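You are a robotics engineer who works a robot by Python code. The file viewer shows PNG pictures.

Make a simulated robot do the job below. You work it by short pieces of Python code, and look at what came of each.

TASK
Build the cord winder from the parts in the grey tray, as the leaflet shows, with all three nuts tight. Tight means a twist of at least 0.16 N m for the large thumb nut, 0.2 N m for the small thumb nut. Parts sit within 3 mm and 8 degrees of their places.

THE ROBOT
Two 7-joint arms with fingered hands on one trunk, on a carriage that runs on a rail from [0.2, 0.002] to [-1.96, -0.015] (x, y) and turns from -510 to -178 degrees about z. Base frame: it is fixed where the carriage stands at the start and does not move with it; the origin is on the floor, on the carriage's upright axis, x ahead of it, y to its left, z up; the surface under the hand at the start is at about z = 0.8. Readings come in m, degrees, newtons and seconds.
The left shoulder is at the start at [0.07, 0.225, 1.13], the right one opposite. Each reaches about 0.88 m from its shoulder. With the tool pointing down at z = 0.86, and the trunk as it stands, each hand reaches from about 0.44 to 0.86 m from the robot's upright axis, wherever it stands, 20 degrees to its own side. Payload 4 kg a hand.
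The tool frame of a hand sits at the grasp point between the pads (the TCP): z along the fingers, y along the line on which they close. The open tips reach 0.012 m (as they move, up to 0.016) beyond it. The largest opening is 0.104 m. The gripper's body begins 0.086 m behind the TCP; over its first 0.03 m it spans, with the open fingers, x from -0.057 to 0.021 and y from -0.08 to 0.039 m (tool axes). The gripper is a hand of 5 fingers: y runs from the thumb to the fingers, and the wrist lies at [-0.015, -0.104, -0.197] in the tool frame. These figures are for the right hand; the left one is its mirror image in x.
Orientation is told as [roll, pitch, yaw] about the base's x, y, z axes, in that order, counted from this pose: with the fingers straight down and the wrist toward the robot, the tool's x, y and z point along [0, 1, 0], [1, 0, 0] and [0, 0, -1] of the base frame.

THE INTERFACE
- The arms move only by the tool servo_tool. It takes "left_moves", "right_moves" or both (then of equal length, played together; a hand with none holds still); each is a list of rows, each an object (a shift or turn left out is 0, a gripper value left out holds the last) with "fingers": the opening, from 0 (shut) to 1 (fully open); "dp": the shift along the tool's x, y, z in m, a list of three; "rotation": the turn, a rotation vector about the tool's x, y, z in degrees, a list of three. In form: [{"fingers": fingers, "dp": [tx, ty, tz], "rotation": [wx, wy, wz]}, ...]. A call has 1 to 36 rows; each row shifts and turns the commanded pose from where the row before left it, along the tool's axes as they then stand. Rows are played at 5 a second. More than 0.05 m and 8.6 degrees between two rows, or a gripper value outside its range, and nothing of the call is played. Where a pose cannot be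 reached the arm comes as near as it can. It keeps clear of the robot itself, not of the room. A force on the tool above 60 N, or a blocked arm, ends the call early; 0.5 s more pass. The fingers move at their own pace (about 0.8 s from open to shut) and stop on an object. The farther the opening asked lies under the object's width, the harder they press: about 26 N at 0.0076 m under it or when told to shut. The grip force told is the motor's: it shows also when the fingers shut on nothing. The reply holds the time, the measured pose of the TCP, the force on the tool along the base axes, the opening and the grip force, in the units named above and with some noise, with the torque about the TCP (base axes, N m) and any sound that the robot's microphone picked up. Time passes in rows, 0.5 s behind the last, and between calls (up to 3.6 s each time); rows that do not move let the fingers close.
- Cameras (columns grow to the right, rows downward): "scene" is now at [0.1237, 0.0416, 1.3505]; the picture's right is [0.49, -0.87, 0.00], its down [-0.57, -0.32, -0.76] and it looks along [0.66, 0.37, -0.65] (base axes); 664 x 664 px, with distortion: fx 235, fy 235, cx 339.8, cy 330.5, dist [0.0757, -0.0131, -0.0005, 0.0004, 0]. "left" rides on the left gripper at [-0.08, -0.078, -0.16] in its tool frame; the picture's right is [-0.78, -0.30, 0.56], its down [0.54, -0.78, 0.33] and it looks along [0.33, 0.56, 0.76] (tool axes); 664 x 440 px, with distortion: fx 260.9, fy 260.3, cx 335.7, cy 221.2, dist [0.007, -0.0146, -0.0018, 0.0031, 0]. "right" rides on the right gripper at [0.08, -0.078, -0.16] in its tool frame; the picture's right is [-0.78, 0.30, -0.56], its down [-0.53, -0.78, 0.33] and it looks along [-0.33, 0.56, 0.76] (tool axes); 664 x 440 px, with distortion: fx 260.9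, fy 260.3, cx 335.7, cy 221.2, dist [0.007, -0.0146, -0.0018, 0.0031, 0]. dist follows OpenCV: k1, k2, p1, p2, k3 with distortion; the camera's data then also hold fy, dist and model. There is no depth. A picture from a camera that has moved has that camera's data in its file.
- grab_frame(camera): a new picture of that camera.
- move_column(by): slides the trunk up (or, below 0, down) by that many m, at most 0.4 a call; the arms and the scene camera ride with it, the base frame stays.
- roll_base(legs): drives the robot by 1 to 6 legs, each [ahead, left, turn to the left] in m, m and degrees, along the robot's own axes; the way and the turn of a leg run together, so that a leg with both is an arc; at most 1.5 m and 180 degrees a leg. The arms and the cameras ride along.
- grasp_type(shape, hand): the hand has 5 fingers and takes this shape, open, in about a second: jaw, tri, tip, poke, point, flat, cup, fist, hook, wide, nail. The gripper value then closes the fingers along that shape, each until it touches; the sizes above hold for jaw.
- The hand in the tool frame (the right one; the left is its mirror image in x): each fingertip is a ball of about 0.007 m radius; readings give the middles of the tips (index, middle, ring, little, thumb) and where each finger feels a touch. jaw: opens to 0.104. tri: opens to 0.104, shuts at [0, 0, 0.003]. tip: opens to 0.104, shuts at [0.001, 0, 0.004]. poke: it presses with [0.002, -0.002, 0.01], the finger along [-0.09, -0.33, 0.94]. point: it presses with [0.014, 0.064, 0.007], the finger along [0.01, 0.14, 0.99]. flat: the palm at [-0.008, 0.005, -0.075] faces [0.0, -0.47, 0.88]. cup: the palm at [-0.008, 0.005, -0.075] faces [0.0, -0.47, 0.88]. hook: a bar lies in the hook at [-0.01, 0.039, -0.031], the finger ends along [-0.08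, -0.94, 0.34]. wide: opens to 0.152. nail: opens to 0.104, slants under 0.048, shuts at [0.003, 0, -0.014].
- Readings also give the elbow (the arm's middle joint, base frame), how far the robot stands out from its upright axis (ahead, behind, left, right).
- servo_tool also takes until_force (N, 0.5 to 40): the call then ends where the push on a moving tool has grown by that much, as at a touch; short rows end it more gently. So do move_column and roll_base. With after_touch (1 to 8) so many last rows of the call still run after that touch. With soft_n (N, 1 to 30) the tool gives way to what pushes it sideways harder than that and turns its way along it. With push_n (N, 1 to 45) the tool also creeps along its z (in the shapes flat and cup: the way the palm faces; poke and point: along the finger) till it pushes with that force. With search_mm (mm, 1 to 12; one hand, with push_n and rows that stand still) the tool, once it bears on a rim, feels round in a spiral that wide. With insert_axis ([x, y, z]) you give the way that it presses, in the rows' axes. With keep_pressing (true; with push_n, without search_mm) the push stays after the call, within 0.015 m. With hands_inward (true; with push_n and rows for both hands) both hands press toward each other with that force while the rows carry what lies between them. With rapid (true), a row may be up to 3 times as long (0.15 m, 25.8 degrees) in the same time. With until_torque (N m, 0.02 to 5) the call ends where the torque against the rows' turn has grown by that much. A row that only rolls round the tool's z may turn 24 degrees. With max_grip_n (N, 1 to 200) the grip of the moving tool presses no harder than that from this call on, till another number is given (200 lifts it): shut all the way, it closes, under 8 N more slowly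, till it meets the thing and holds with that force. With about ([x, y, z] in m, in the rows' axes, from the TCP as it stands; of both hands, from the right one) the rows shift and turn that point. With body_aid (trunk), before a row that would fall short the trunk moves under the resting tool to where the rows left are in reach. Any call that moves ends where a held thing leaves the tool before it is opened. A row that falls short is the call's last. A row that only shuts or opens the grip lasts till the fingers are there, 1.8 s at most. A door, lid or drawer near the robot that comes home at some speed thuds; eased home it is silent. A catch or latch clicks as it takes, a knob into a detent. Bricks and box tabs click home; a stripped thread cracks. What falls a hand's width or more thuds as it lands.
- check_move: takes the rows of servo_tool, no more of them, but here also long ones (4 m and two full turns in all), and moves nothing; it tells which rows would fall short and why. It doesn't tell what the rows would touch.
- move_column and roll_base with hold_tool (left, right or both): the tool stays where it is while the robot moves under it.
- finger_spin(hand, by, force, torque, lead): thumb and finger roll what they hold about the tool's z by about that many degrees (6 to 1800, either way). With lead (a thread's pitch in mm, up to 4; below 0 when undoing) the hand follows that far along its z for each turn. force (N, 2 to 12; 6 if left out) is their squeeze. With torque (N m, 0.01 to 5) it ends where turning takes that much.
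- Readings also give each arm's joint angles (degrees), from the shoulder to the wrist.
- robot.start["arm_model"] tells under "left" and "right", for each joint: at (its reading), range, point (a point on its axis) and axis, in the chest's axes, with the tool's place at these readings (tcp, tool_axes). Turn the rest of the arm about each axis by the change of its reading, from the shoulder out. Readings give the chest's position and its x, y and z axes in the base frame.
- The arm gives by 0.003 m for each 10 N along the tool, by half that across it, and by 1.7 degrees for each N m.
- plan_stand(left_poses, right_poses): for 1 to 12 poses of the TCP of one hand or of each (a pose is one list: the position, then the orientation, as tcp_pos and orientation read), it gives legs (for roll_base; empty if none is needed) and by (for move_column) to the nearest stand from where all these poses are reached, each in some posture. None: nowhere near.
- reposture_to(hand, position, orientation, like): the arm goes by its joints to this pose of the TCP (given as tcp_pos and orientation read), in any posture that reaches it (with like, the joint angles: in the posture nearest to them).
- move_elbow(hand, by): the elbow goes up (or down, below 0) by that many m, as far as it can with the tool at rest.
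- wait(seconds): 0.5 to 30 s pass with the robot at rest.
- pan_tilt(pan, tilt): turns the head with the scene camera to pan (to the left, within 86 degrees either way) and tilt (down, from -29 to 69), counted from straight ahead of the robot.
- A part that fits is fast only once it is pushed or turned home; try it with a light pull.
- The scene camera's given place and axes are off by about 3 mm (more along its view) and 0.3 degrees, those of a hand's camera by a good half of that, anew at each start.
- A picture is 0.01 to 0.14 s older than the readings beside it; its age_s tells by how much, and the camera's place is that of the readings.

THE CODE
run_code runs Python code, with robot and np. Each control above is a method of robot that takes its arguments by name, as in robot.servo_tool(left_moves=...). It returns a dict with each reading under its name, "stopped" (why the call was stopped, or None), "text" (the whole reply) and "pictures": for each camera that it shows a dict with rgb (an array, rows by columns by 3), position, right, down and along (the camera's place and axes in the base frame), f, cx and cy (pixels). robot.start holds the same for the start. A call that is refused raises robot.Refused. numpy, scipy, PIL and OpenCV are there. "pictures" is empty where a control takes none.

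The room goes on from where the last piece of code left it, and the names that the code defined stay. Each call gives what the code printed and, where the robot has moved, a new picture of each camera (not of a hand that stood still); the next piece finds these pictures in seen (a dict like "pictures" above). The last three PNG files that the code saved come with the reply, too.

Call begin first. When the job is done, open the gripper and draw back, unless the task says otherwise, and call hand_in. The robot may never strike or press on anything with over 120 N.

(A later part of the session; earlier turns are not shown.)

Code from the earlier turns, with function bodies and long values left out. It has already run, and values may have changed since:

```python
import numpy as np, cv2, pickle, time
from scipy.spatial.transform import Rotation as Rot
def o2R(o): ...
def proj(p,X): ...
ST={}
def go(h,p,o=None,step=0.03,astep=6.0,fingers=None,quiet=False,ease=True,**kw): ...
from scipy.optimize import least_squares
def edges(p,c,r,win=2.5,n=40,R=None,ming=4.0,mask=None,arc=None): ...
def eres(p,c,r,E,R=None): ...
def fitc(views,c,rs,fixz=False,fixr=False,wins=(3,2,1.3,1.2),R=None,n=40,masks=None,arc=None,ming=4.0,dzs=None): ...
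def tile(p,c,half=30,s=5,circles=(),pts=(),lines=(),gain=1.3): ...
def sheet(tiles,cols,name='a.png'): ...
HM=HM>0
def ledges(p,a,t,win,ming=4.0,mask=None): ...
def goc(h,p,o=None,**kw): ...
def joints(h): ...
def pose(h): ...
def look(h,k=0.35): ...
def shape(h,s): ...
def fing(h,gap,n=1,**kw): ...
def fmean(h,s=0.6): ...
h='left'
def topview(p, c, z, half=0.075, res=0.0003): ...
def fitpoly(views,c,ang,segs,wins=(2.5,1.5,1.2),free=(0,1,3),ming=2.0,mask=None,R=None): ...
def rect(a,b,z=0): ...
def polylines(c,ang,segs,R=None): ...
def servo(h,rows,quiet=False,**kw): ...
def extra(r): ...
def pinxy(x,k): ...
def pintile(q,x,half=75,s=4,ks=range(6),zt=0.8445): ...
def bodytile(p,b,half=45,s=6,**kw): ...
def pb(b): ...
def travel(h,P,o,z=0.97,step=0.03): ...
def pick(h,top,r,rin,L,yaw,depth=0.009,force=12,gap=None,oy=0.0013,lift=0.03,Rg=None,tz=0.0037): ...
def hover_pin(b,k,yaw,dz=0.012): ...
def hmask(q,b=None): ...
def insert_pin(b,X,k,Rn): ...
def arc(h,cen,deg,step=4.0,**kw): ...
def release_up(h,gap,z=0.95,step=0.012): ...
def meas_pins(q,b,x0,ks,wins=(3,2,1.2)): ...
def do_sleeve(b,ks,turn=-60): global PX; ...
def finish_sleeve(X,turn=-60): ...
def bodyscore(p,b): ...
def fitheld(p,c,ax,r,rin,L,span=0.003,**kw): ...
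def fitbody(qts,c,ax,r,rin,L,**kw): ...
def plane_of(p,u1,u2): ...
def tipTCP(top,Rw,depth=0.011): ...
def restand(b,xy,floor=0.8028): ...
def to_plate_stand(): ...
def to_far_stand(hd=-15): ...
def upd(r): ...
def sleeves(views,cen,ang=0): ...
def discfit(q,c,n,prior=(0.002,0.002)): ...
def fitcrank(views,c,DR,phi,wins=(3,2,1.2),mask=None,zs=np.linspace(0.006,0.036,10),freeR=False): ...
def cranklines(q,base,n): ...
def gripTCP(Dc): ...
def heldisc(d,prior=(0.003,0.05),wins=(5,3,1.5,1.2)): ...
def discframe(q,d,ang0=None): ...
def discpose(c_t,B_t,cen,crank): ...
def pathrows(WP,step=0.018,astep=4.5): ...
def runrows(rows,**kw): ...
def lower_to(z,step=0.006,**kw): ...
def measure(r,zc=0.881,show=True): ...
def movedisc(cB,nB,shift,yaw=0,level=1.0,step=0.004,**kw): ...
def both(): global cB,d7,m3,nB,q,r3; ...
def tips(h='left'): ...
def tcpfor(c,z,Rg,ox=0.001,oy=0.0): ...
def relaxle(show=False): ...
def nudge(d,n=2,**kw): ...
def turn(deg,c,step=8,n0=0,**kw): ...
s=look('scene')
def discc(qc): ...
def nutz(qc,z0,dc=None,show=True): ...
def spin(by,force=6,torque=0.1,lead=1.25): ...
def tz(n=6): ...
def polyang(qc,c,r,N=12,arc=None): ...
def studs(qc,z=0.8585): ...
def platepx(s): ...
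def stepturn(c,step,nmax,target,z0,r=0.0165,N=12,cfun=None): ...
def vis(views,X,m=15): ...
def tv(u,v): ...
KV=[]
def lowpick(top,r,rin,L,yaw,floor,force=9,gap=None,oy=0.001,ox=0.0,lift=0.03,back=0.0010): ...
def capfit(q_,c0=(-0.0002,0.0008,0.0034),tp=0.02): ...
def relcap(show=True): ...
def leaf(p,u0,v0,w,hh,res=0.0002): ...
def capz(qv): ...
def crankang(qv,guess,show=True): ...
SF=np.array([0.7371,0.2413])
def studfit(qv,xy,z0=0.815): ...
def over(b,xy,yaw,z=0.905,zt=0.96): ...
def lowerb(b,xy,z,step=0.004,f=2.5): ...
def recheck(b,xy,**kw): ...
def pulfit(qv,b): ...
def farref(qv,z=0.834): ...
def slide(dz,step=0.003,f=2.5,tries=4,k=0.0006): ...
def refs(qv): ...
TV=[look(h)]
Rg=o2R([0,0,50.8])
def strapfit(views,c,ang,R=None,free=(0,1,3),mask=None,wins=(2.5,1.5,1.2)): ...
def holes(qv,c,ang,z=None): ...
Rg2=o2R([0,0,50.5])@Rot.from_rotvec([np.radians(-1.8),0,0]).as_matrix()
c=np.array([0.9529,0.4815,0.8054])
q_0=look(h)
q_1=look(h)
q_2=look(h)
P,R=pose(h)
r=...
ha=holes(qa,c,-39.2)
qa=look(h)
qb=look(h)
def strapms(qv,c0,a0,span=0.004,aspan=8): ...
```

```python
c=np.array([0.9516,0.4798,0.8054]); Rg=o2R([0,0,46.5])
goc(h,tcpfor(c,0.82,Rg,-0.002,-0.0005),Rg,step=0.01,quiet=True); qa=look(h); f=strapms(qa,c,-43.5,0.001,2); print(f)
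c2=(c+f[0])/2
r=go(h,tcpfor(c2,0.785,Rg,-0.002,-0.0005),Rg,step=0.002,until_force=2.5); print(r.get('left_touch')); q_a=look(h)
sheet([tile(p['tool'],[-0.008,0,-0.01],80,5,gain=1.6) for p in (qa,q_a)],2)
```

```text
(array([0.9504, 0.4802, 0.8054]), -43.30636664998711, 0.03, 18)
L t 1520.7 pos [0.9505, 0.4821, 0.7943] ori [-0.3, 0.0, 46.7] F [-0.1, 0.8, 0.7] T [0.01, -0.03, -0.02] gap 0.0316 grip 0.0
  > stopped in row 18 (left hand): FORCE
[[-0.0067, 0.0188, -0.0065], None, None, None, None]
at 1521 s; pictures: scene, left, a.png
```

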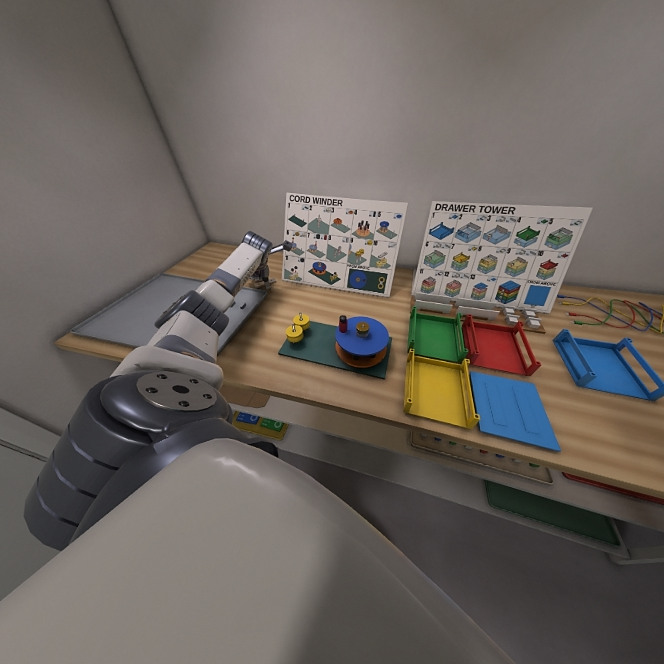

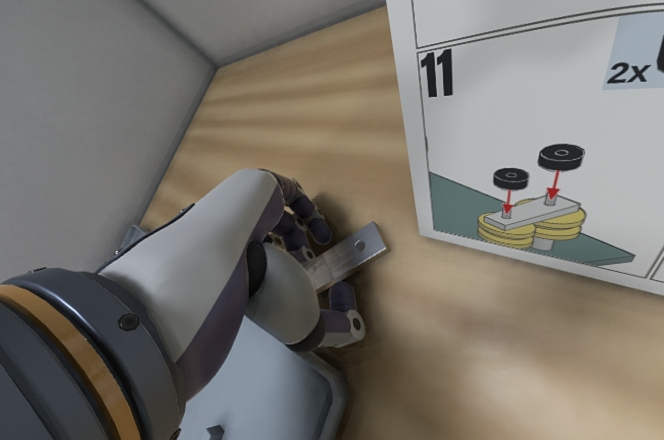

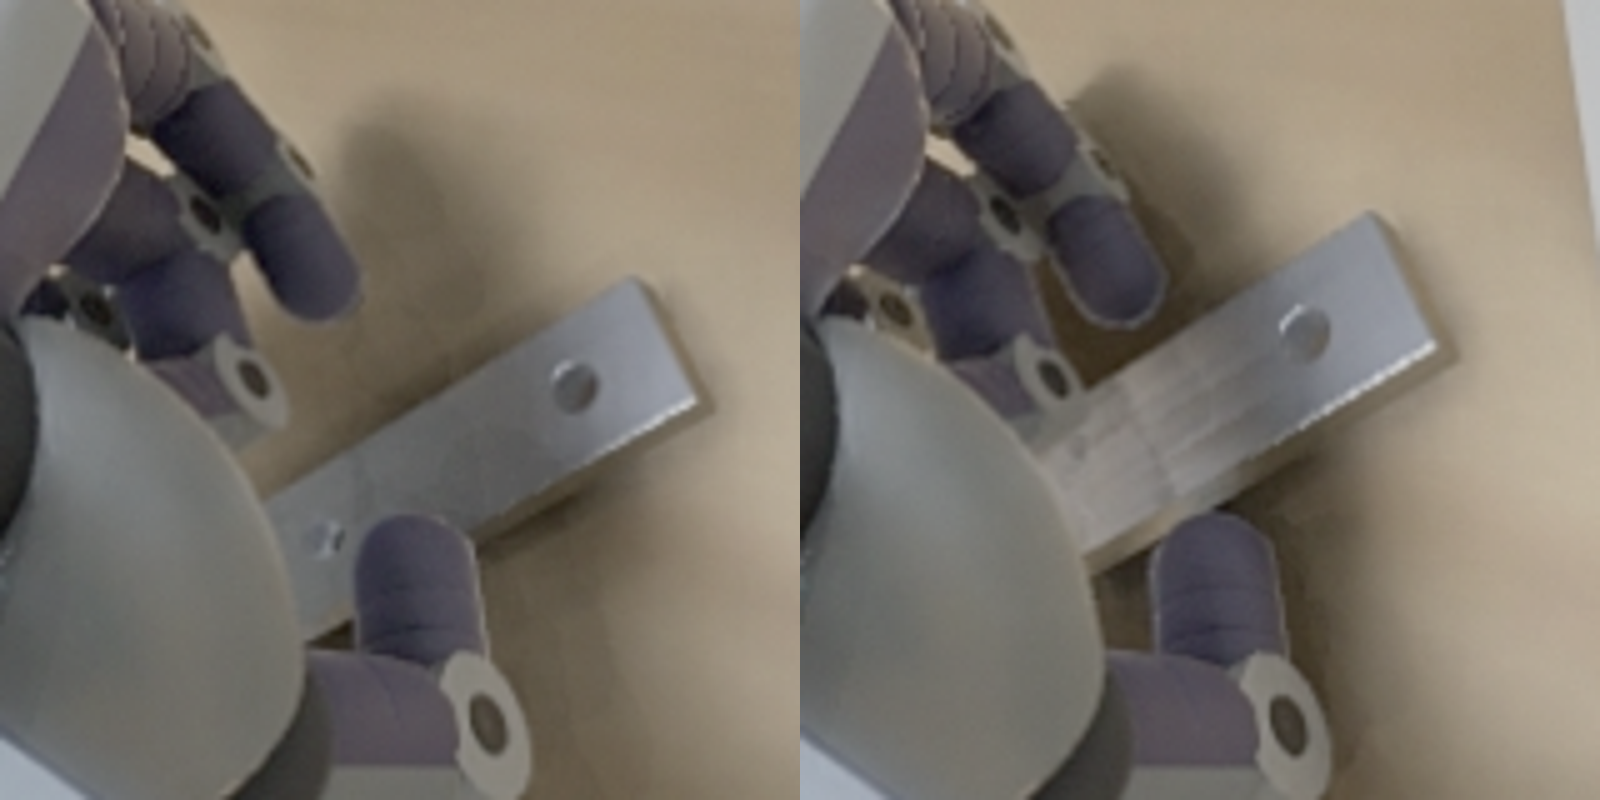

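```python
r=servo(h,[{}]*5,push_n=3); print(r.get('left_touch'))
r=servo(h,[{'fingers':0.0}]*8,push_n=3,max_grip_n=5); print(r.get('left_touch'),r['left_fingertips']); q_0=look(h)
P,R=pose(h); dp=[float(x) for x in R.T@[0,0,0.008]]; r=servo(h,[{'dp':dp}]*2+[{}]); print(r.get('left_touch'),fmean(h))
q_1=look(h); fmean(h,2); print(ST.get('left_touch'),ST['left_finger_gap']); q_2=look(h)
sheet([tile(p['tool'],[-0.008,0,-0.01],64,5,gain=1.6) for p in (q_0,q_1,q_2)],3)
```

```text
L t 1522.2 pos [0.9491, 0.4815, 0.7923] ori [-0.3, -0.1, 46.7] F [-0.7, -0.6, 3.0] T [0.03, -0.04, -0.02] gap 0.0323 grip 0.1
[[-0.0064, 0.019, -0.0074], None, None, None, [-0.0025, -0.024, -0.0071]]
L t 1524.2 pos [0.9489, 0.4816, 0.792] ori [-0.3, -0.1, 46.7] F [-1.3, -1.1, 3.3] T [0.02, -0.05, 0.01] gap 0.0184 grip 4.9
[[-0.0016, 0.012, -0.0099], None, None, None, [-0.0017, -0.0121, -0.0132]] [[-0.0033, 0.0156, -0.014], [0.0093, -0.0032, -0.0559], [0.0251, -0.0058, -0.0625], [0.0357, -0.0064, -0.0695], [-0.0024, -0.0172, -0.0154]]
L t 1525.2 pos [0.9517, 0.4824, 0.8056] ori [-0.2, 0.1, 46.6] F [0.4, 0.2, -0.3] T [0.0, -0.01, -0.01] gap 0.0179 grip 4.9
[[-0.0017, 0.0109, -0.0116], None, None, None, [-0.0014, -0.0105, -0.0134]] [ 0.14 -0.15 -0.39]
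[[-0.0023, 0.0107, -0.0131], None, None, None, [-0.0016, -0.0112, -0.0131]] 0.0179
at 1528 s; pictures: scene, left, a.png
```

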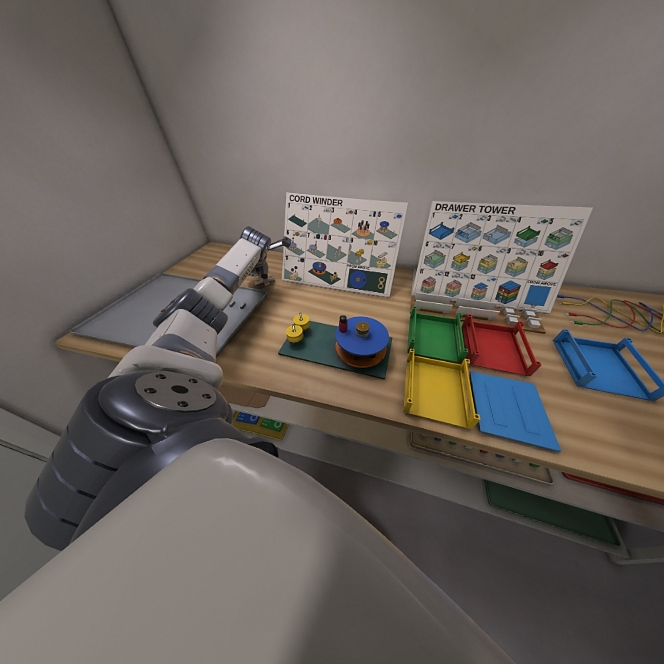

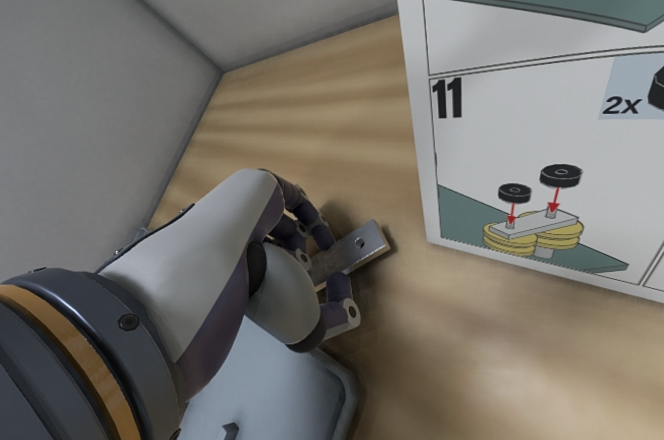

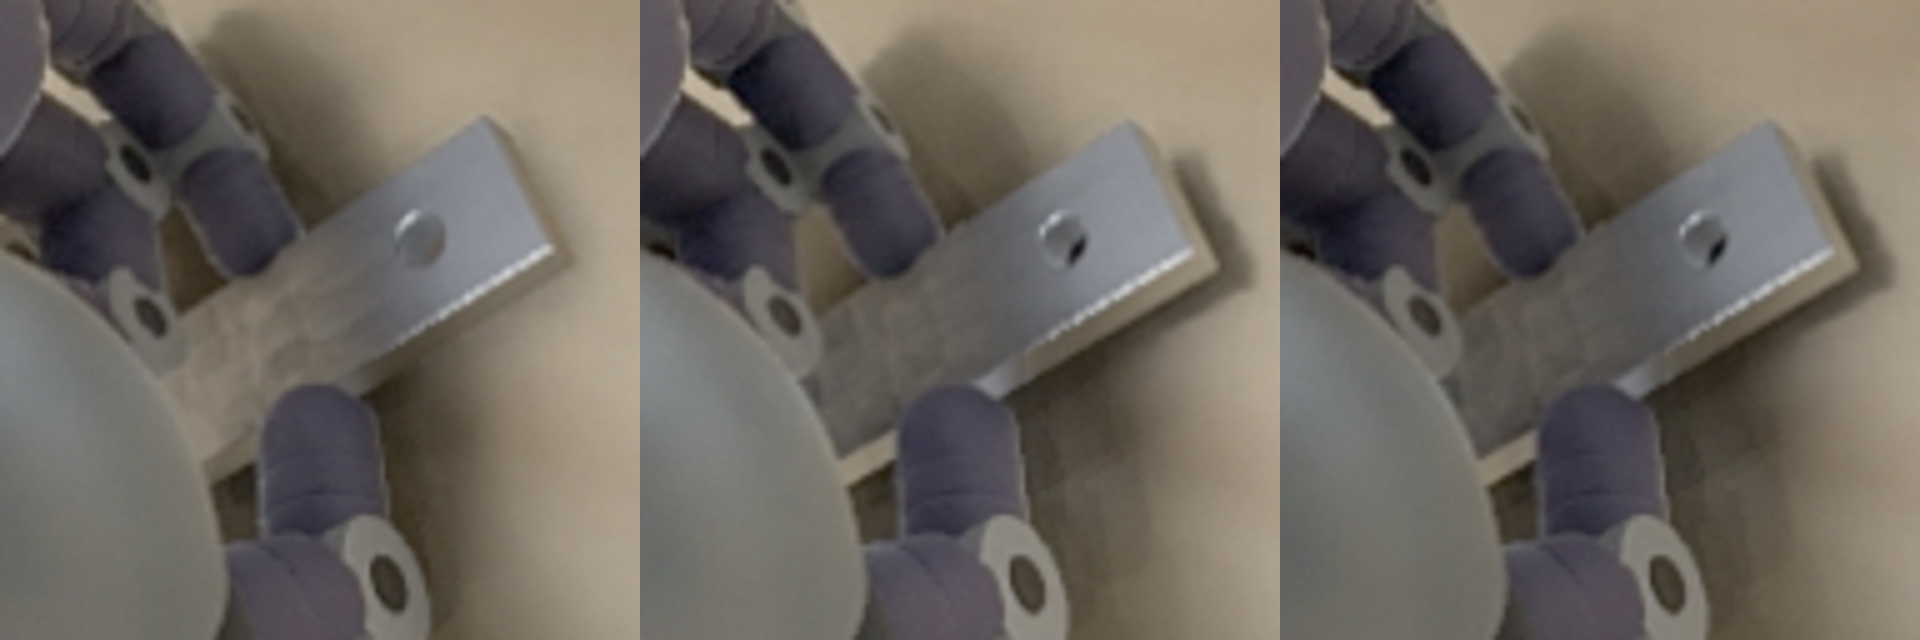

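```python
def fit6(views,c,R,segs,circs,wins=(2.5,1.5,1.2),prior=(0.003,0.003,0.003,0.1,0.1,0.1),ming=2.5,masks=None):
    c=np.array(c,float); x=np.zeros(6); pr=np.array(prior)
    def G(x): return c+R@x[:3],R@Rot.from_rotvec(x[3:]).as_matrix()
    S=[(np.linspace(a,b,max(4,int(np.linalg.norm(np.subtract(b,a))/0.0015))),np.subtract(b,a)/np.linalg.norm(np.subtract(b,a))) for a,b in segs]
    for w in wins:
        cc,Rm=G(x); E=[]
        for i,p in enumerate(views):
            m=None if masks is None else masks[i]
            for pts,t in S:
                a=proj(p,cc+pts@Rm.T); tt=proj(p,cc+(pts+1e-4*t)@Rm.T)-a; tt/=np.linalg.norm(tt,axis=1)[:,None]
                E.append((0,p,pts,ledges(p,a,tt,w,ming,m)))
            for o,r in circs: E.append((1,p,(np.array(o),r),edges(p,cc+Rm@np.array(o),r,min(w,1.8),20,Rm,ming,m)))
        def f(x):
            cc,Rm=G(x); o=[]
            for k,p,d,e in E:
                if k==0:
                    ok,ee,nr,g=e; o.append((np.sum((proj(p,cc+d@Rm.T)-ee)*nr,1)*np.sqrt(np.minimum(g,20)/20))[ok])
                else: o.append(eres(p,cc+Rm@d[0],d[1],e,Rm))
            return np.concatenate(o+[0.3*x/pr])
        s=least_squares(f,x,loss='soft_l1',f_scale=0.2,x_scale=[1e-3]*3+[1e-2]*3); x=s.x
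    cc,Rm=G(x); return cc,Rm,float(np.median(np.abs(s.fun)).round(3)),len(s.fun)
def modeltile(p,c,R,segs,circs,half=64,s=6,at=None,**kw):
    return tile(p,c if at is None else at,half,s,circles=[(c+R@np.array(o),r,R) for o,r in circs],lines=[np.array([c+R@np.array(a),c+R@np.array(b)]) for a,b in segs],**kw)
def smodel(L=0.0395,W=0.011,T=0.007,held=True):
    # strap frame: x along (toward tool +x), z up, y = z cross x  (tool y is -y)
    segs=[((-L+.001,W,0),(-0.011,W,0)),((-L+.001,-W,0),(-0.012,-W,0)),((-L,-W+.001,0),(-L,W-.001,0)),((-L+.001,W,-T),(-0.012,W,-T)),((-L,-W+.001,-T),(-L,W-.001,-T)),((0.008,W,0),(0.014,W,0)),((0.008,W,-T),(0.014,W,-T)),((0.006,-W,0),(0.011,-W,0))]
    return segs,[((-0.0245,0,0),0.0033)]
RS=np.diag([1,-1,-1.])
# calibration on the table view just before the grasp
for T in (0.006,0.007,0.008):
  for W in (0.0105,0.011):
    for L in (0.0385,0.0395):
        sg,ci=smodel(L,W,T); f=fit6([q_a['tool']],[-0.002,-0.0005,-0.0115],RS,sg,ci,wins=(4,2.5,1.5,1.2),prior=(0.01,0.01,0.002,0.003,0.003,0.1))
        print(T,W,L,(f[0]*1000).round(2),np.degrees(Rot.from_matrix(RS.T@f[1]).as_rotvec()).round(2),f[2:])
```

```text
0.006 0.0105 0.0385 [ -2.32  -2.13 -13.76] [-3.1  -0.03 -0.43] (0.205, 89)
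0.006 0.0105 0.0395 [ 1.39  4.53 -1.03] [-21.44  -0.02  -0.12] (0.261, 103)
0.006 0.011 0.0385 [ -4.63  -4.   -17.24] [ 2.26  0.   -0.06] (0.131, 101)
0.006 0.011 0.0395 [ -3.21  -2.65 -14.63] [ 0.76  0.23 -0.26] (0.264, 108)
0.007 0.0105 0.0385 [ 1.08  4.34 -1.35] [-22.04   0.    -0.07] (0.249, 102)
0.007 0.0105 0.0395 [ 1.26  4.32 -1.29] [-22.51  -0.03  -0.01] (0.219, 103)
0.007 0.011 0.0385 [ -1.58  -1.25 -12.04] [-0.04 -0.08 -0.21] (0.154, 101)
0.007 0.011 0.0395 [ -2.82  -1.76 -13.03] [ 0.01  0.23 -0.25] (0.168, 112)
0.008 0.0105 0.0385 [ 1.15  4.31 -1.36] [-22.93  -0.    -0.07] (0.223, 102)
0.008 0.0105 0.0395 [ 1.07  4.17 -1.53] [-23.18  -0.01  -0.01] (0.202, 103)
0.008 0.011 0.0385 [ -3.39  -1.31 -12.42] [-0.21  0.08 -0.24] (0.217, 111)
0.008 0.011 0.0395 [ -2.21  -0.66 -11.11] [-0.85  0.18 -0.31] (0.188, 113)
at 1528 s; pictures: none, as the robot has not moved
```

```python
def rz(a): return Rot.from_euler('z',a,degrees=True).as_matrix()
VS=[(p,np.array([0.9527,0.4806]),-39.3) for p in (TV[0],TV[1],TV[2],KV[4])]+[(qb,np.array([0.9515,0.4803]),-43.5)]
x=np.r_[0.0392,0.011,0.0068,0.0032,0.0245,0.8054,np.zeros(3*len(VS))]
def segsfor(x,p,cc,Rm):
    L,W,T=x[:3]; v=Rm.T@(p['position']-cc); S=[((-L+.002,s*W,0),(L-.002,s*W,0)) for s in(1,-1)]+[((s*L,-W+.002,0),(s*L,W-.002,0)) for s in (1,-1)]
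    if abs(v[1])>0.06: s=np.sign(v[1]); S.append(((-L+.002,s*W,-T),(L-.002,s*W,-T)))
    return S
for w in (2.5,1.5,1.2,1.2):
    E=[]
    for i,(p,c0,a0) in enumerate(VS):
        o=x[6+3*i:9+3*i]; cc=np.r_[c0+o[:2],x[5]]; Rm=rz(a0+o[2]*1000); Ei=[]
        for a,b in segsfor(x,p,cc,Rm):
            n=int(np.linalg.norm(np.subtract(b,a))/0.002); pts=np.linspace(a,b,n); t=np.subtract(b,a)/np.linalg.norm(np.subtract(b,a))
            u=proj(p,cc+pts@Rm.T); tt=proj(p,cc+(pts+1e-4*t)@Rm.T)-u; tt/=np.linalg.norm(tt,axis=1)[:,None]; Ei.append(ledges(p,u,tt,w,2.5,HM))
        Ec=[edges(p,cc+Rm@[s*x[4],0,0],x[3],min(w,1.5),20,Rm,2.5,HM) for s in(1,-1)]; E.append((Ei,Ec))
    def f(x,split=False):
        o_=[]
        for i,(p,c0,a0) in enumerate(VS):
            o=x[6+3*i:9+3*i]; cc=np.r_[c0+o[:2],x[5]]; Rm=rz(a0+o[2]*1000)
            for (a,b),(ok,ee,nr,g) in zip(segsfor(x,p,cc,Rm),E[i][0]):
                o_.append((np.sum((proj(p,cc+np.linspace(a,b,len(ok))@Rm.T)-ee)*nr,1)*np.sqrt(np.minimum(g,20)/20))[ok])
            for s,e in zip((1,-1),E[i][1]): o_.append(eres(p,cc+Rm@[s*x[4],0,0],x[3],e,Rm))
        if split: return o_
        return np.concatenate(o_+[x[6:]*500,[(x[4]-0.0245)*1e5]])
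    s=least_squares(f,x,loss='soft_l1',f_scale=0.2,x_scale=1e-3); x=s.x
print((x[:6]*1000).round(2),(x[6:]*1000).round(2).reshape(-1,3),np.median(np.abs(s.fun)))
print([ (len(o),round(float(np.median(o)),2)) for o in f(x,True) if len(o)])
```

```text
Traceback (most recent call last):
  File "code175", line 25, in <module>
    s=least_squares(f,x,loss='soft_l1',f_scale=0.2,x_scale=1e-3); x=s.x
ValueError: could not broadcast input array from shape (686,) into shape (723,)
at 1528 s; pictures: none, as the robot has not moved
```

```python
x=np.r_[0.0392,0.011,0.0068,0.0032,0.0245,0.8054,np.zeros(3*len(VS))]
SIDE=[]
for p,c0,a0 in VS:
    v=rz(a0).T@(p['position']-np.r_[c0,0.8054]); SIDE.append(np.sign(v[1]) if abs(v[1])>0.06 else 0)
def segsfor(x,s_):
    L,W,T=x[:3]; S=[((-L+.002,s*W,0),(L-.002,s*W,0)) for s in(1,-1)]+[((s*L,-W+.002,0),(s*L,W-.002,0)) for s in (1,-1)]
    if s_: S.append(((-L+.002,s_*W,-T),(L-.002,s_*W,-T)))
    return S
for w in (2.5,1.5,1.2,1.2):
    E=[]
    for i,(p,c0,a0) in enumerate(VS):
        o=x[6+3*i:9+3*i]; cc=np.r_[c0+o[:2],x[5]]; Rm=rz(a0+o[2]*1000); Ei=[]
        for a,b in segsfor(x,SIDE[i]):
            n=int(np.linalg.norm(np.subtract(b,a))/0.002); pts=np.linspace(a,b,n); t=np.subtract(b,a)/np.linalg.norm(np.subtract(b,a))
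            u=proj(p,cc+pts@Rm.T); tt=proj(p,cc+(pts+1e-4*t)@Rm.T)-u; tt/=np.linalg.norm(tt,axis=1)[:,None]; Ei.append(ledges(p,u,tt,w,2.5,HM))
        Ec=[edges(p,cc+Rm@[s*x[4],0,0],x[3],min(w,1.5),20,Rm,2.5,HM) for s in(1,-1)]; E.append((Ei,Ec))
    def f(x,split=False):
        o_=[]
        for i,(p,c0,a0) in enumerate(VS):
            o=x[6+3*i:9+3*i]; cc=np.r_[c0+o[:2],x[5]]; Rm=rz(a0+o[2]*1000)
            for (a,b),(ok,ee,nr,g) in zip(segsfor(x,SIDE[i]),E[i][0]):
                o_.append((np.sum((proj(p,cc+np.linspace(a,b,len(ok))@Rm.T)-ee)*nr,1)*np.sqrt(np.minimum(g,20)/20))[ok])
            for s,e in zip((1,-1),E[i][1]): o_.append(eres(p,cc+Rm@[s*x[4],0,0],x[3],e,Rm))
        if split: return o_
        return np.concatenate(o_+[x[6:]*500,[(x[4]-0.0245)*1e5]])
    s=least_squares(f,x,loss='soft_l1',f_scale=0.2,x_scale=1e-3); x=s.x
print((x[:6]*1000).round(2),(x[6:]*1000).round(2).reshape(-1,3),np.median(np.abs(s.fun)))
print([ (len(o),round(float(np.median(o)),2)) for o in f(x,True) if len(o)])
SD=x[:4].copy()
sg,ci=smodel(*SD[:3]); ci=[((-0.0245,0,0),SD[3])]
T_=[]
for p in (q_a,q_0,q_2):
    f6=fit6([p['tool']],[-0.002,-0.001,-0.0125],RS,sg,ci,wins=(3,2,1.5,1.2),prior=(0.003,0.003,0.001,0.05,0.05,0.1))
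    print((f6[0]*1000).round(2),np.degrees(Rot.from_matrix(RS.T@f6[1]).as_rotvec()).round(2),f6[2:]); T_.append(modeltile(p['tool'],f6[0],f6[1],sg,ci,50,6,at=[-0.014,0,-0.012],gain=1.6))
sheet(T_,3)
```

```text
[ 39.56  10.92   7.2    3.45  24.5  806.13] [[ 0.26 -0.03  0.26]
 [ 0.23  0.08 -0.31]
 [-0.34 -0.32 -0.64]
 [-1.38  0.2  -0.15]
 [-0.11 -0.29  0.05]] 0.13529083118156887
[(21, -0.22), (37, 0.13), (8, 0.09), (2, 0.09), (37, -0.02), (20, 0.27), (35, -0.09), (30, 0.04), (8, -0.22), (29, -0.0), (20, 0.08), (18, 0.05), (30, -0.16), (30, 0.14), (8, 0.17), (29, 0.06), (20, 0.18), (9, 0.13), (37, 0.28), (37, -0.16), (8, -0.24), (8, -0.12), (37, -0.04), (20, -0.09), (20, -0.12), (37, -0.07), (30, 0.07), (8, -0.02), (29, 0.0), (20, -0.09), (20, -0.01)]
[ -2.96  -1.48 -12.43] [-0.71  2.48 -1.33] (0.14, 114)
[ -2.02  -0.59 -14.57] [-0.26 -7.79  4.04] (0.17, 108)
[ -3.29   0.13 -13.14] [ 0.65  1.22 -1.1 ] (0.14, 113)
at 1528 s; pictures: a.png
```

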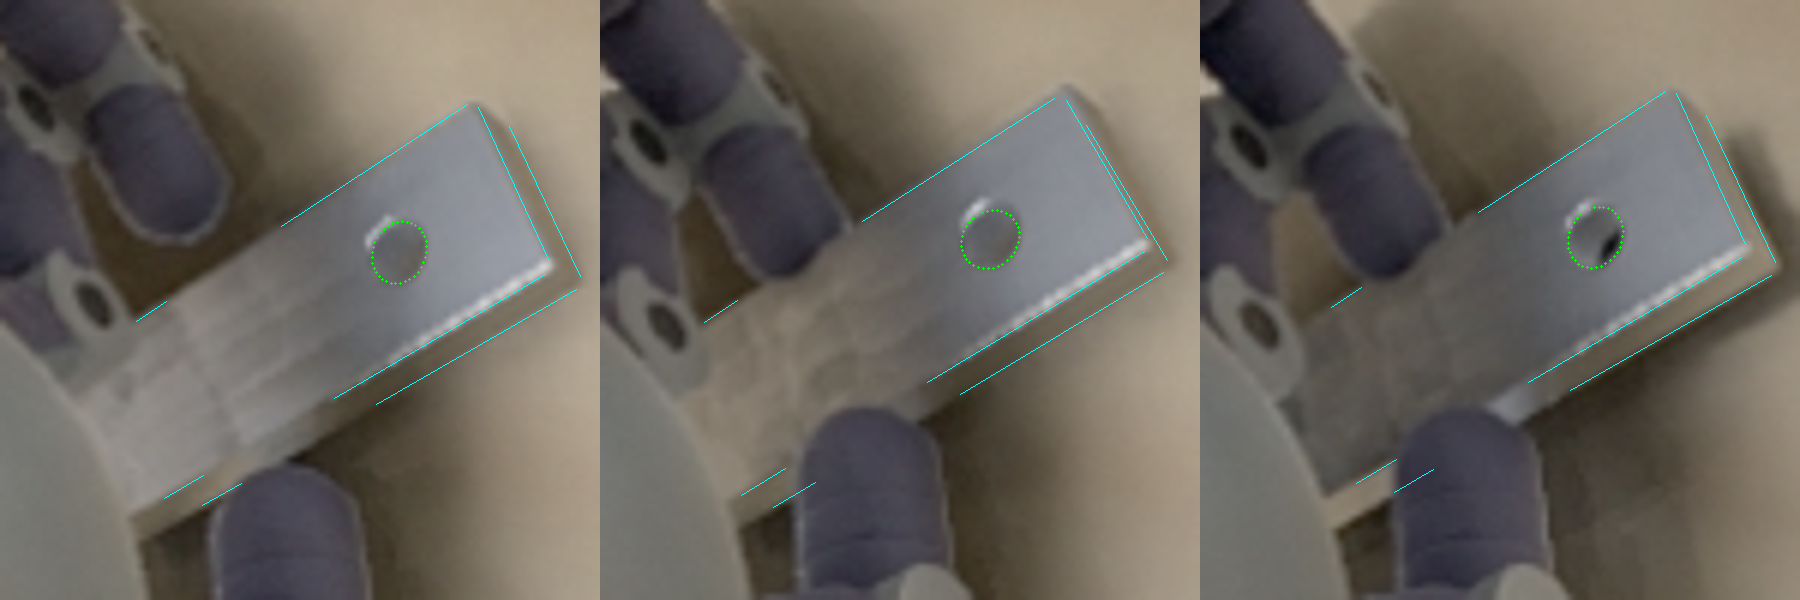

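```python
def heldstrap(qv,c0=(-0.0025,-0.0003,-0.0135),pp=0.008):
    f6=fit6([qv['tool']],c0,RS,sg,ci,wins=(3,2,1.5,1.2),prior=(0.003,0.003,0.0005,0.03,pp,0.1))
    print('  strap',(f6[0]*1000).round(2),np.degrees(Rot.from_matrix(RS.T@f6[1]).as_rotvec()).round(2),f6[2:],'hole',((f6[0]+f6[1]@[-0.0245,0,0])*1000).round(2)); return f6
for p in (q_0,q_2): f6=heldstrap(p,pp=0.002)
P,R=pose(h); goc(h,P+[0,0,0.04],R,step=0.008,quiet=True)
goc(h,[0.88,0.42,0.90],[0,0,35],step=0.015,quiet=True); heldstrap(look(h),pp=0.002)
goc(h,[0.76,0.29,0.92],[0,0,-30],step=0.015,astep=4,quiet=True); heldstrap(look(h),pp=0.002)
SM=np.array([0.7122,0.2425]); SA=-1.7
goc(h,np.r_[SM+[0.0025,0],0.91],[0,0,-90+SA],step=0.015,astep=4); joints(h)
qv=look(h); f6=heldstrap(qv,pp=0.002); s_=look('scene')
sheet([modeltile(qv['tool'],f6[0],f6[1],sg,ci,70,6,at=[-0.014,0,0],gain=1.5),tile(s_,np.r_[SM,0.90],35,12)],2)
```

```text
strap [ -3.23  -0.18 -13.75] [-0.36  0.08  0.3 ] (0.134, 111) hole [-27.73  -0.06 -13.78]
  strap [ -3.28  -0.11 -13.65] [ 0.77  0.03 -0.53] (0.157, 113) hole [-27.78  -0.34 -13.66]
  strap [ -2.8   -0.12 -12.64] [-0.03 -0.02  1.3 ] (0.148, 111) hole [-27.29   0.44 -12.63]
  strap [ -3.28  -0.54 -13.23] [ 1.84  0.03 -0.22] (0.1, 113) hole [-27.78  -0.64 -13.24]
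L t 1541.1 pos [0.7128, 0.2435, 0.9109] ori [-0.1, 0.3, -91.8] F [-0.5, -0.1, -0.9] T [0.0, 0.02, 0.02] gap 0.0176 grip 4.6
   j [-7.2, 72.7, 24.4, 99.6, 107.8, -90.8, -58.7] elbow [0.4514, 0.469, 1.0111] out [0.491, 2.159, 0.622, 1.113]
  strap [ -3.38  -0.63 -13.4 ] [ 2.02  0.05 -0.32] (0.136, 113) hole [-27.88  -0.77 -13.43]
at 1541 s; pictures: scene, left, a.png
```

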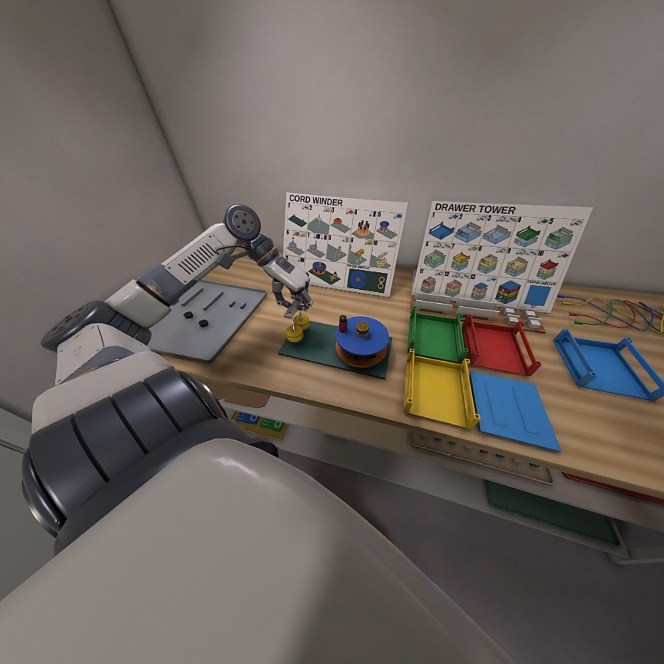

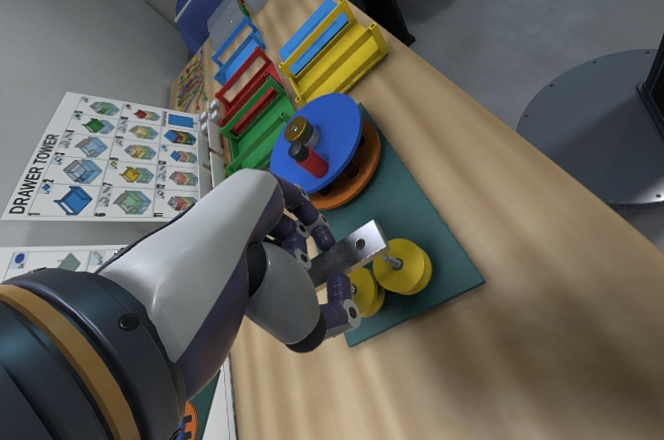

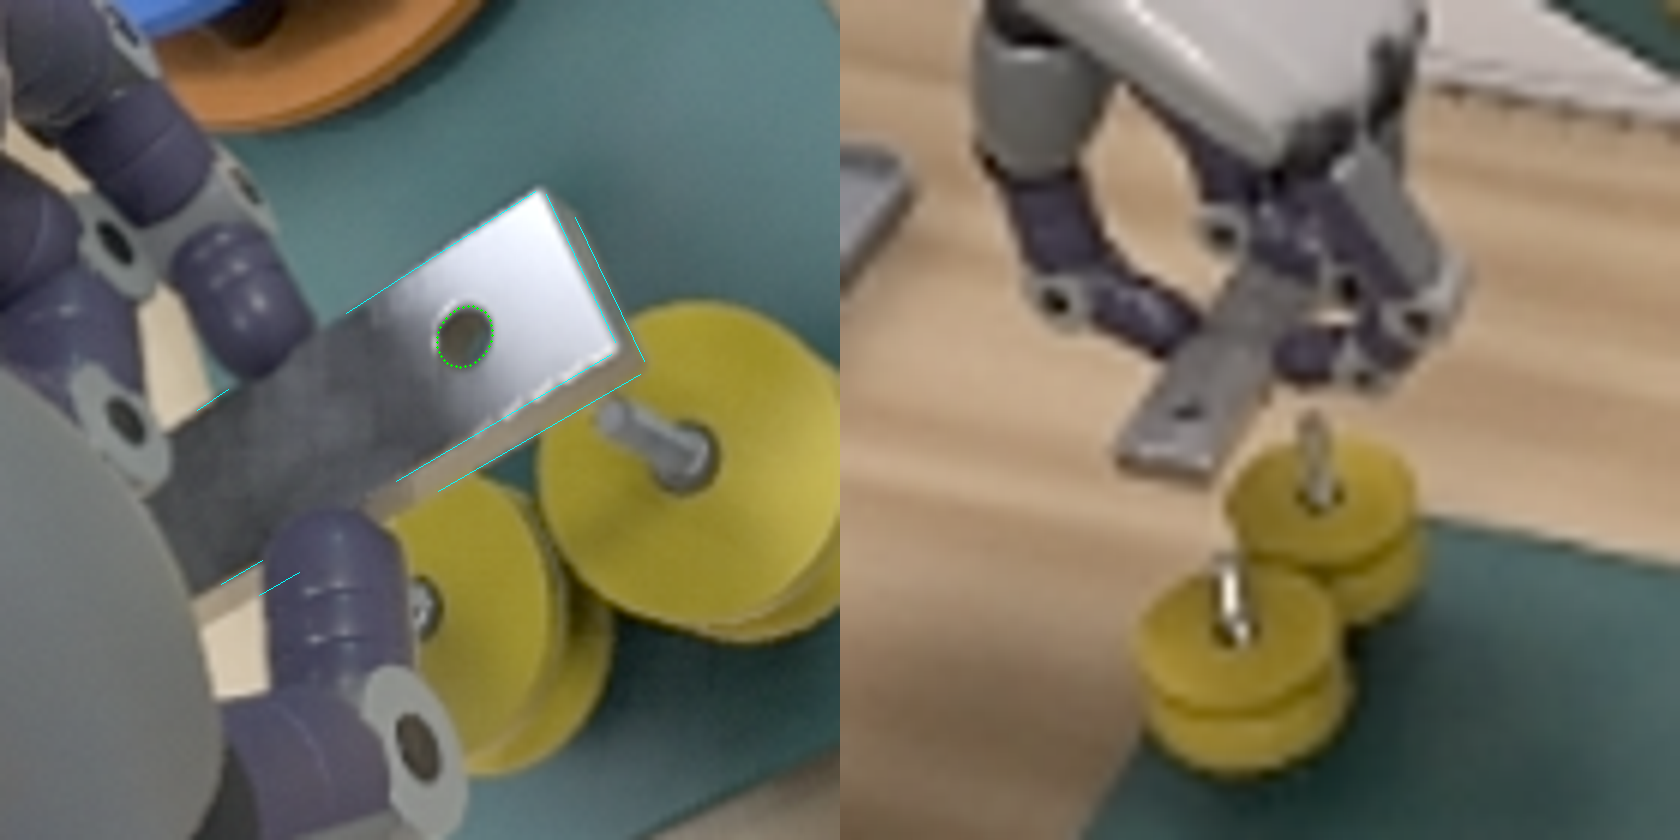

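```python
def pulrefs(qv):
    n_=fitc([qv],[0.6876,0.2432,0.856],[0.023],fixz=True,fixr=True,wins=(3,2,1.3),n=60)
    v=qv['position']-np.r_[SF,0.856]; az=np.degrees(np.arctan2(v[1],v[0]))
    f_=fitc([qv],n_[0]+[0.049,-0.0014,0],[0.023],fixz=True,fixr=True,wins=(1.5,1.2),n=40,arc=(az-50,az+60))
    t_=fitc([qv],np.r_[n_[0][:2],0.881],[0.0026],fixz=True,wins=(2,1.3))
    print('  near',n_[0],n_[2],'far',f_[0],f_[2],'tip',t_[0],t_[1]); return n_[0],f_[0],t_[0]
def strapto(f6,mid,ang,zb,**kw):
    Rs=RS@Rot.from_rotvec(Rot.from_matrix(RS.T@f6[1]).as_rotvec()*[0.6,0,1]).as_matrix()
    Rt=rz(ang)@Rs.T; P=np.r_[mid,zb]-Rt@(f6[0]+Rs@[0,0,-0.0072]); return go(h,P,Rt,**kw)
def strapstate(show=True):
    qv=look(h); f6=heldstrap(qv,pp=0.002); n_,f_,t_=pulrefs(qv)
    H=[qv['tcp']+qv['Rt']@(f6[0]+f6[1]@[s*0.0245,0,-0.0072]) for s in(-1,1)]
    print('  holes',H[0],H[1],'near off',((H[0]-n_)[:2]*1000).round(2),'far off',((H[1]-n_-[0.049,-0.0014,0])[:2]*1000).round(2))
    if show: sheet([modeltile(qv['tool'],f6[0],f6[1],sg,ci,60,7,at=[-0.018,0,-0.005],gain=1.5),tile(look('scene'),np.r_[SM,0.88],30,14)],2)
    return f6,n_,H
f6,n_,H=strapstate(False)
strapto(f6,n_[:2]+[0.0245,-0.0007],SA,0.886,step=0.006,until_force=2)
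f6,n_,H=strapstate()
```

```text
strap [ -3.38  -0.63 -13.4 ] [ 2.01  0.05 -0.32] (0.139, 114) hole [-27.88  -0.77 -13.43]
  near [0.6868 0.243  0.856 ] 0.13 far [0.7359 0.2418 0.856 ] 0.05 tip [0.6871 0.2427 0.881 ] [0.0018]
  holes [0.6856 0.2449 0.9173] [0.7346 0.2431 0.9173] near off [-1.18  1.88] far off [-1.21  1.45]
L t 1543.2 pos [0.7149, 0.2413, 0.8803] ori [-0.2, -1.5, -91.3] F [0.9, 0.4, -0.9] T [0.0, 0.04, 0.0] gap 0.0176 grip 5.0
  strap [ -3.34  -0.72 -13.46] [ 1.89  0.02 -0.26] (0.133, 113) hole [-27.84  -0.83 -13.47]
  near [0.6869 0.2433 0.856 ] 0.15 far [0.7348 0.2408 0.856 ] 0.17 tip [0.6867 0.2441 0.881 ] [0.0026]
  holes [0.6869 0.2431 0.8864] [0.7359 0.2417 0.8863] near off [ 0.04 -0.23] far off [ 0.02 -0.18]
at 1543 s; pictures: scene, left, a.png
```

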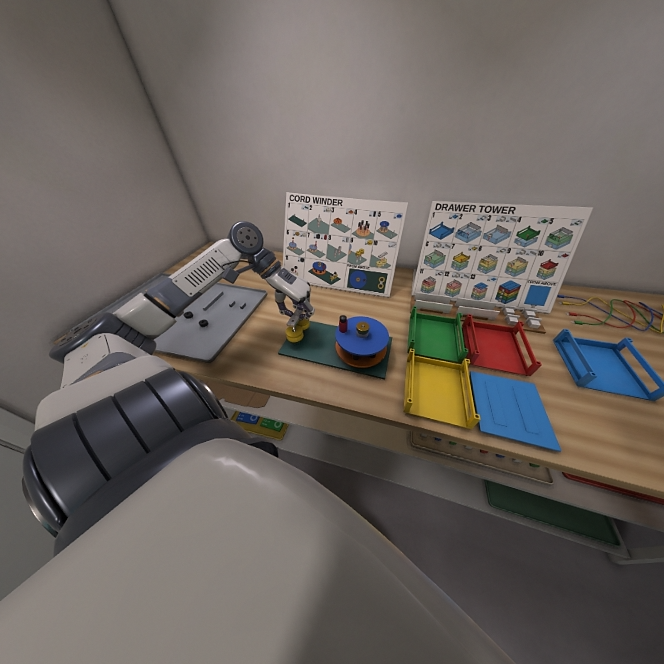

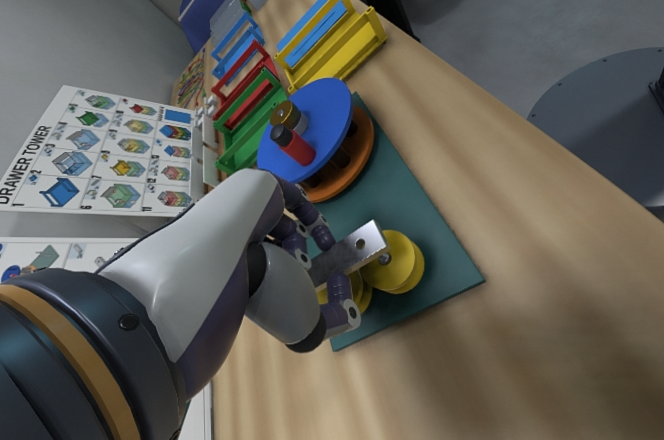

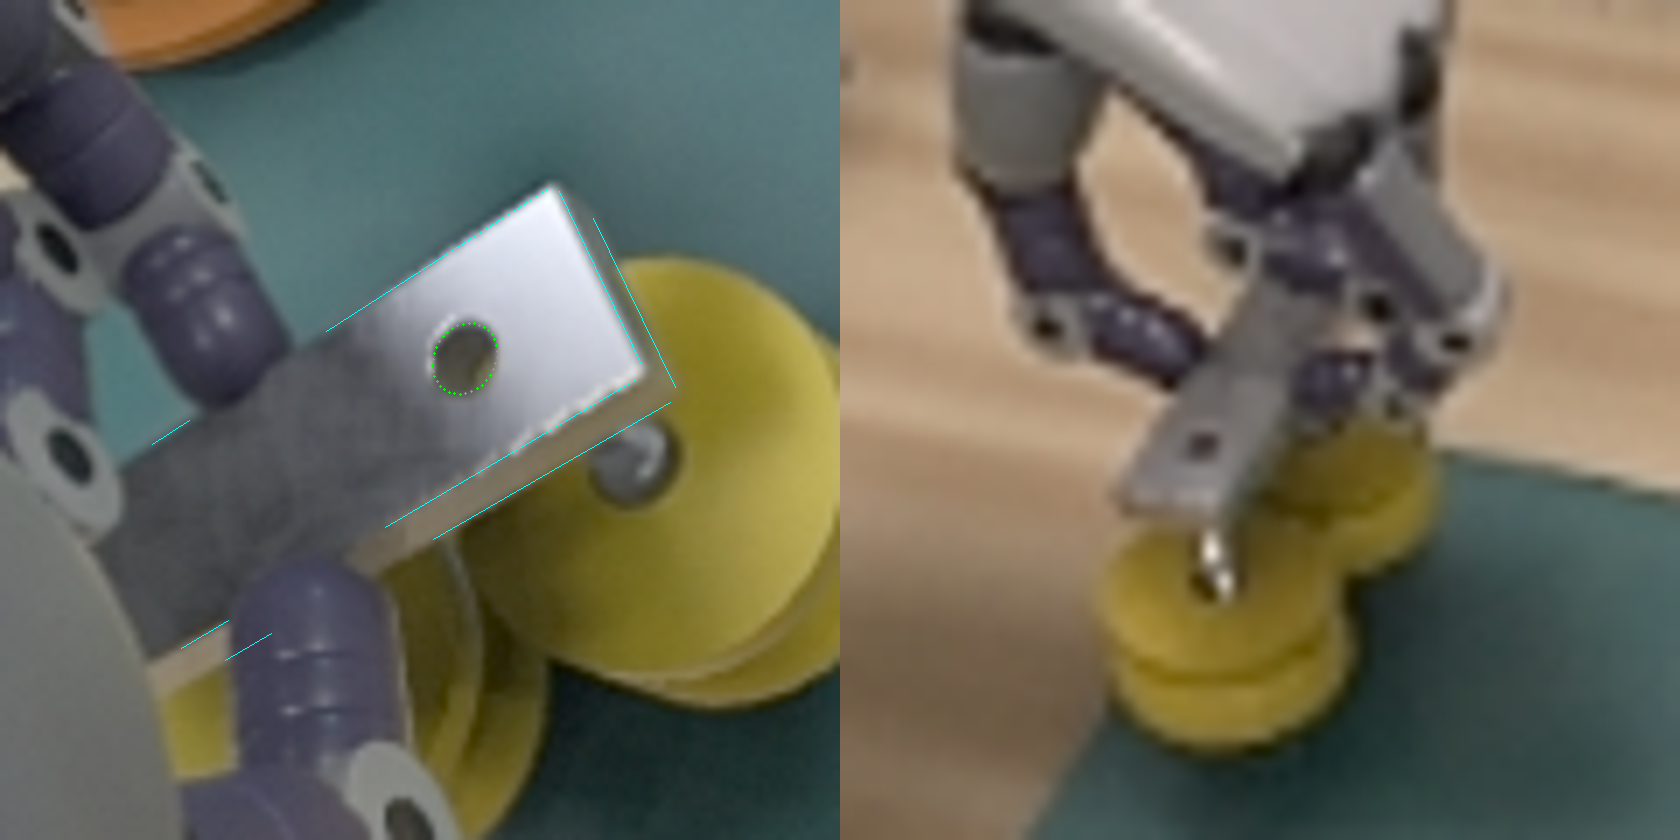

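```python
h0=f6[0]+f6[1]@[-0.0245,0,0]
for dz in (0.0045,0.003,0.003):
    P,R=pose(h); r=go(h,P+[0,0.0001,-dz],R,step=0.0012,until_force=1.5,ease=False); print(fmean(h))
    f6,n_,H=strapstate()
    if r['stopped'] or np.linalg.norm(f6[0]+f6[1]@[-0.0245,0,0]-h0)>0.001: break
```

```text
L t 1544.5 pos [0.7146, 0.2419, 0.875] ori [-0.2, -1.5, -91.3] F [0.6, 0.4, -0.6] T [0.01, -0.03, -0.02] gap 0.0176 grip 5.3
[ 0.32 -0.12 -0.45]
  strap [ -3.3   -0.77 -13.52] [ 1.78  0.   -0.23] (0.118, 114) hole [-27.8   -0.87 -13.52]
  near [0.6868 0.2429 0.856 ] 0.16 far [0.7355 0.241  0.856 ] 0.24 tip [0.6863 0.2436 0.881 ] [0.0023]
  holes [0.6869 0.2437 0.8818] [0.7358 0.2424 0.8818] near off [0.02 0.76] far off [0.   0.85]
L t 1546.1 pos [0.7145, 0.2415, 0.8719] ori [-0.2, -1.5, -91.2] F [0.1, 0.6, -1.0] T [-0.01, -0.01, 0.01] gap 0.0176 grip 5.1
[-0.28 -0.22 -0.4 ]
  strap [ -3.29  -0.74 -13.4 ] [ 1.37  0.01 -0.2 ] (0.148, 114) hole [-27.79  -0.82 -13.4 ]
  near [0.6869 0.243  0.856 ] 0.11 far [0.7358 0.2407 0.856 ] 0.27 tip [0.6873 0.2422 0.881 ] [0.0019]
  holes [0.6868 0.2434 0.8787] [0.7358 0.2422 0.8786] near off [-0.06  0.39] far off [-0.08  0.55]
L t 1547.5 pos [0.7142, 0.2421, 0.87] ori [-0.2, -1.5, -91.2] F [0.5, 0.4, -1.0] T [-0.02, 0.03, -0.05] gap 0.0176 grip 5.2
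[-0.07 -0.35 -0.78]
  strap [ -3.28  -0.75 -13.38] [ 1.32  0.01 -0.19] (0.143, 114) hole [-27.78  -0.83 -13.39]
  near [0.6864 0.2434 0.856 ] 0.12 far [0.7354 0.2414 0.856 ] 0.36 tip [0.6859 0.2431 0.881 ] [0.0025]
  holes [0.6864 0.2434 0.8756] [0.7353 0.2422 0.8755] near off [-0.    0.04] far off [-0.02  0.2 ]
at 1548 s; pictures: scene, left, a.png
```

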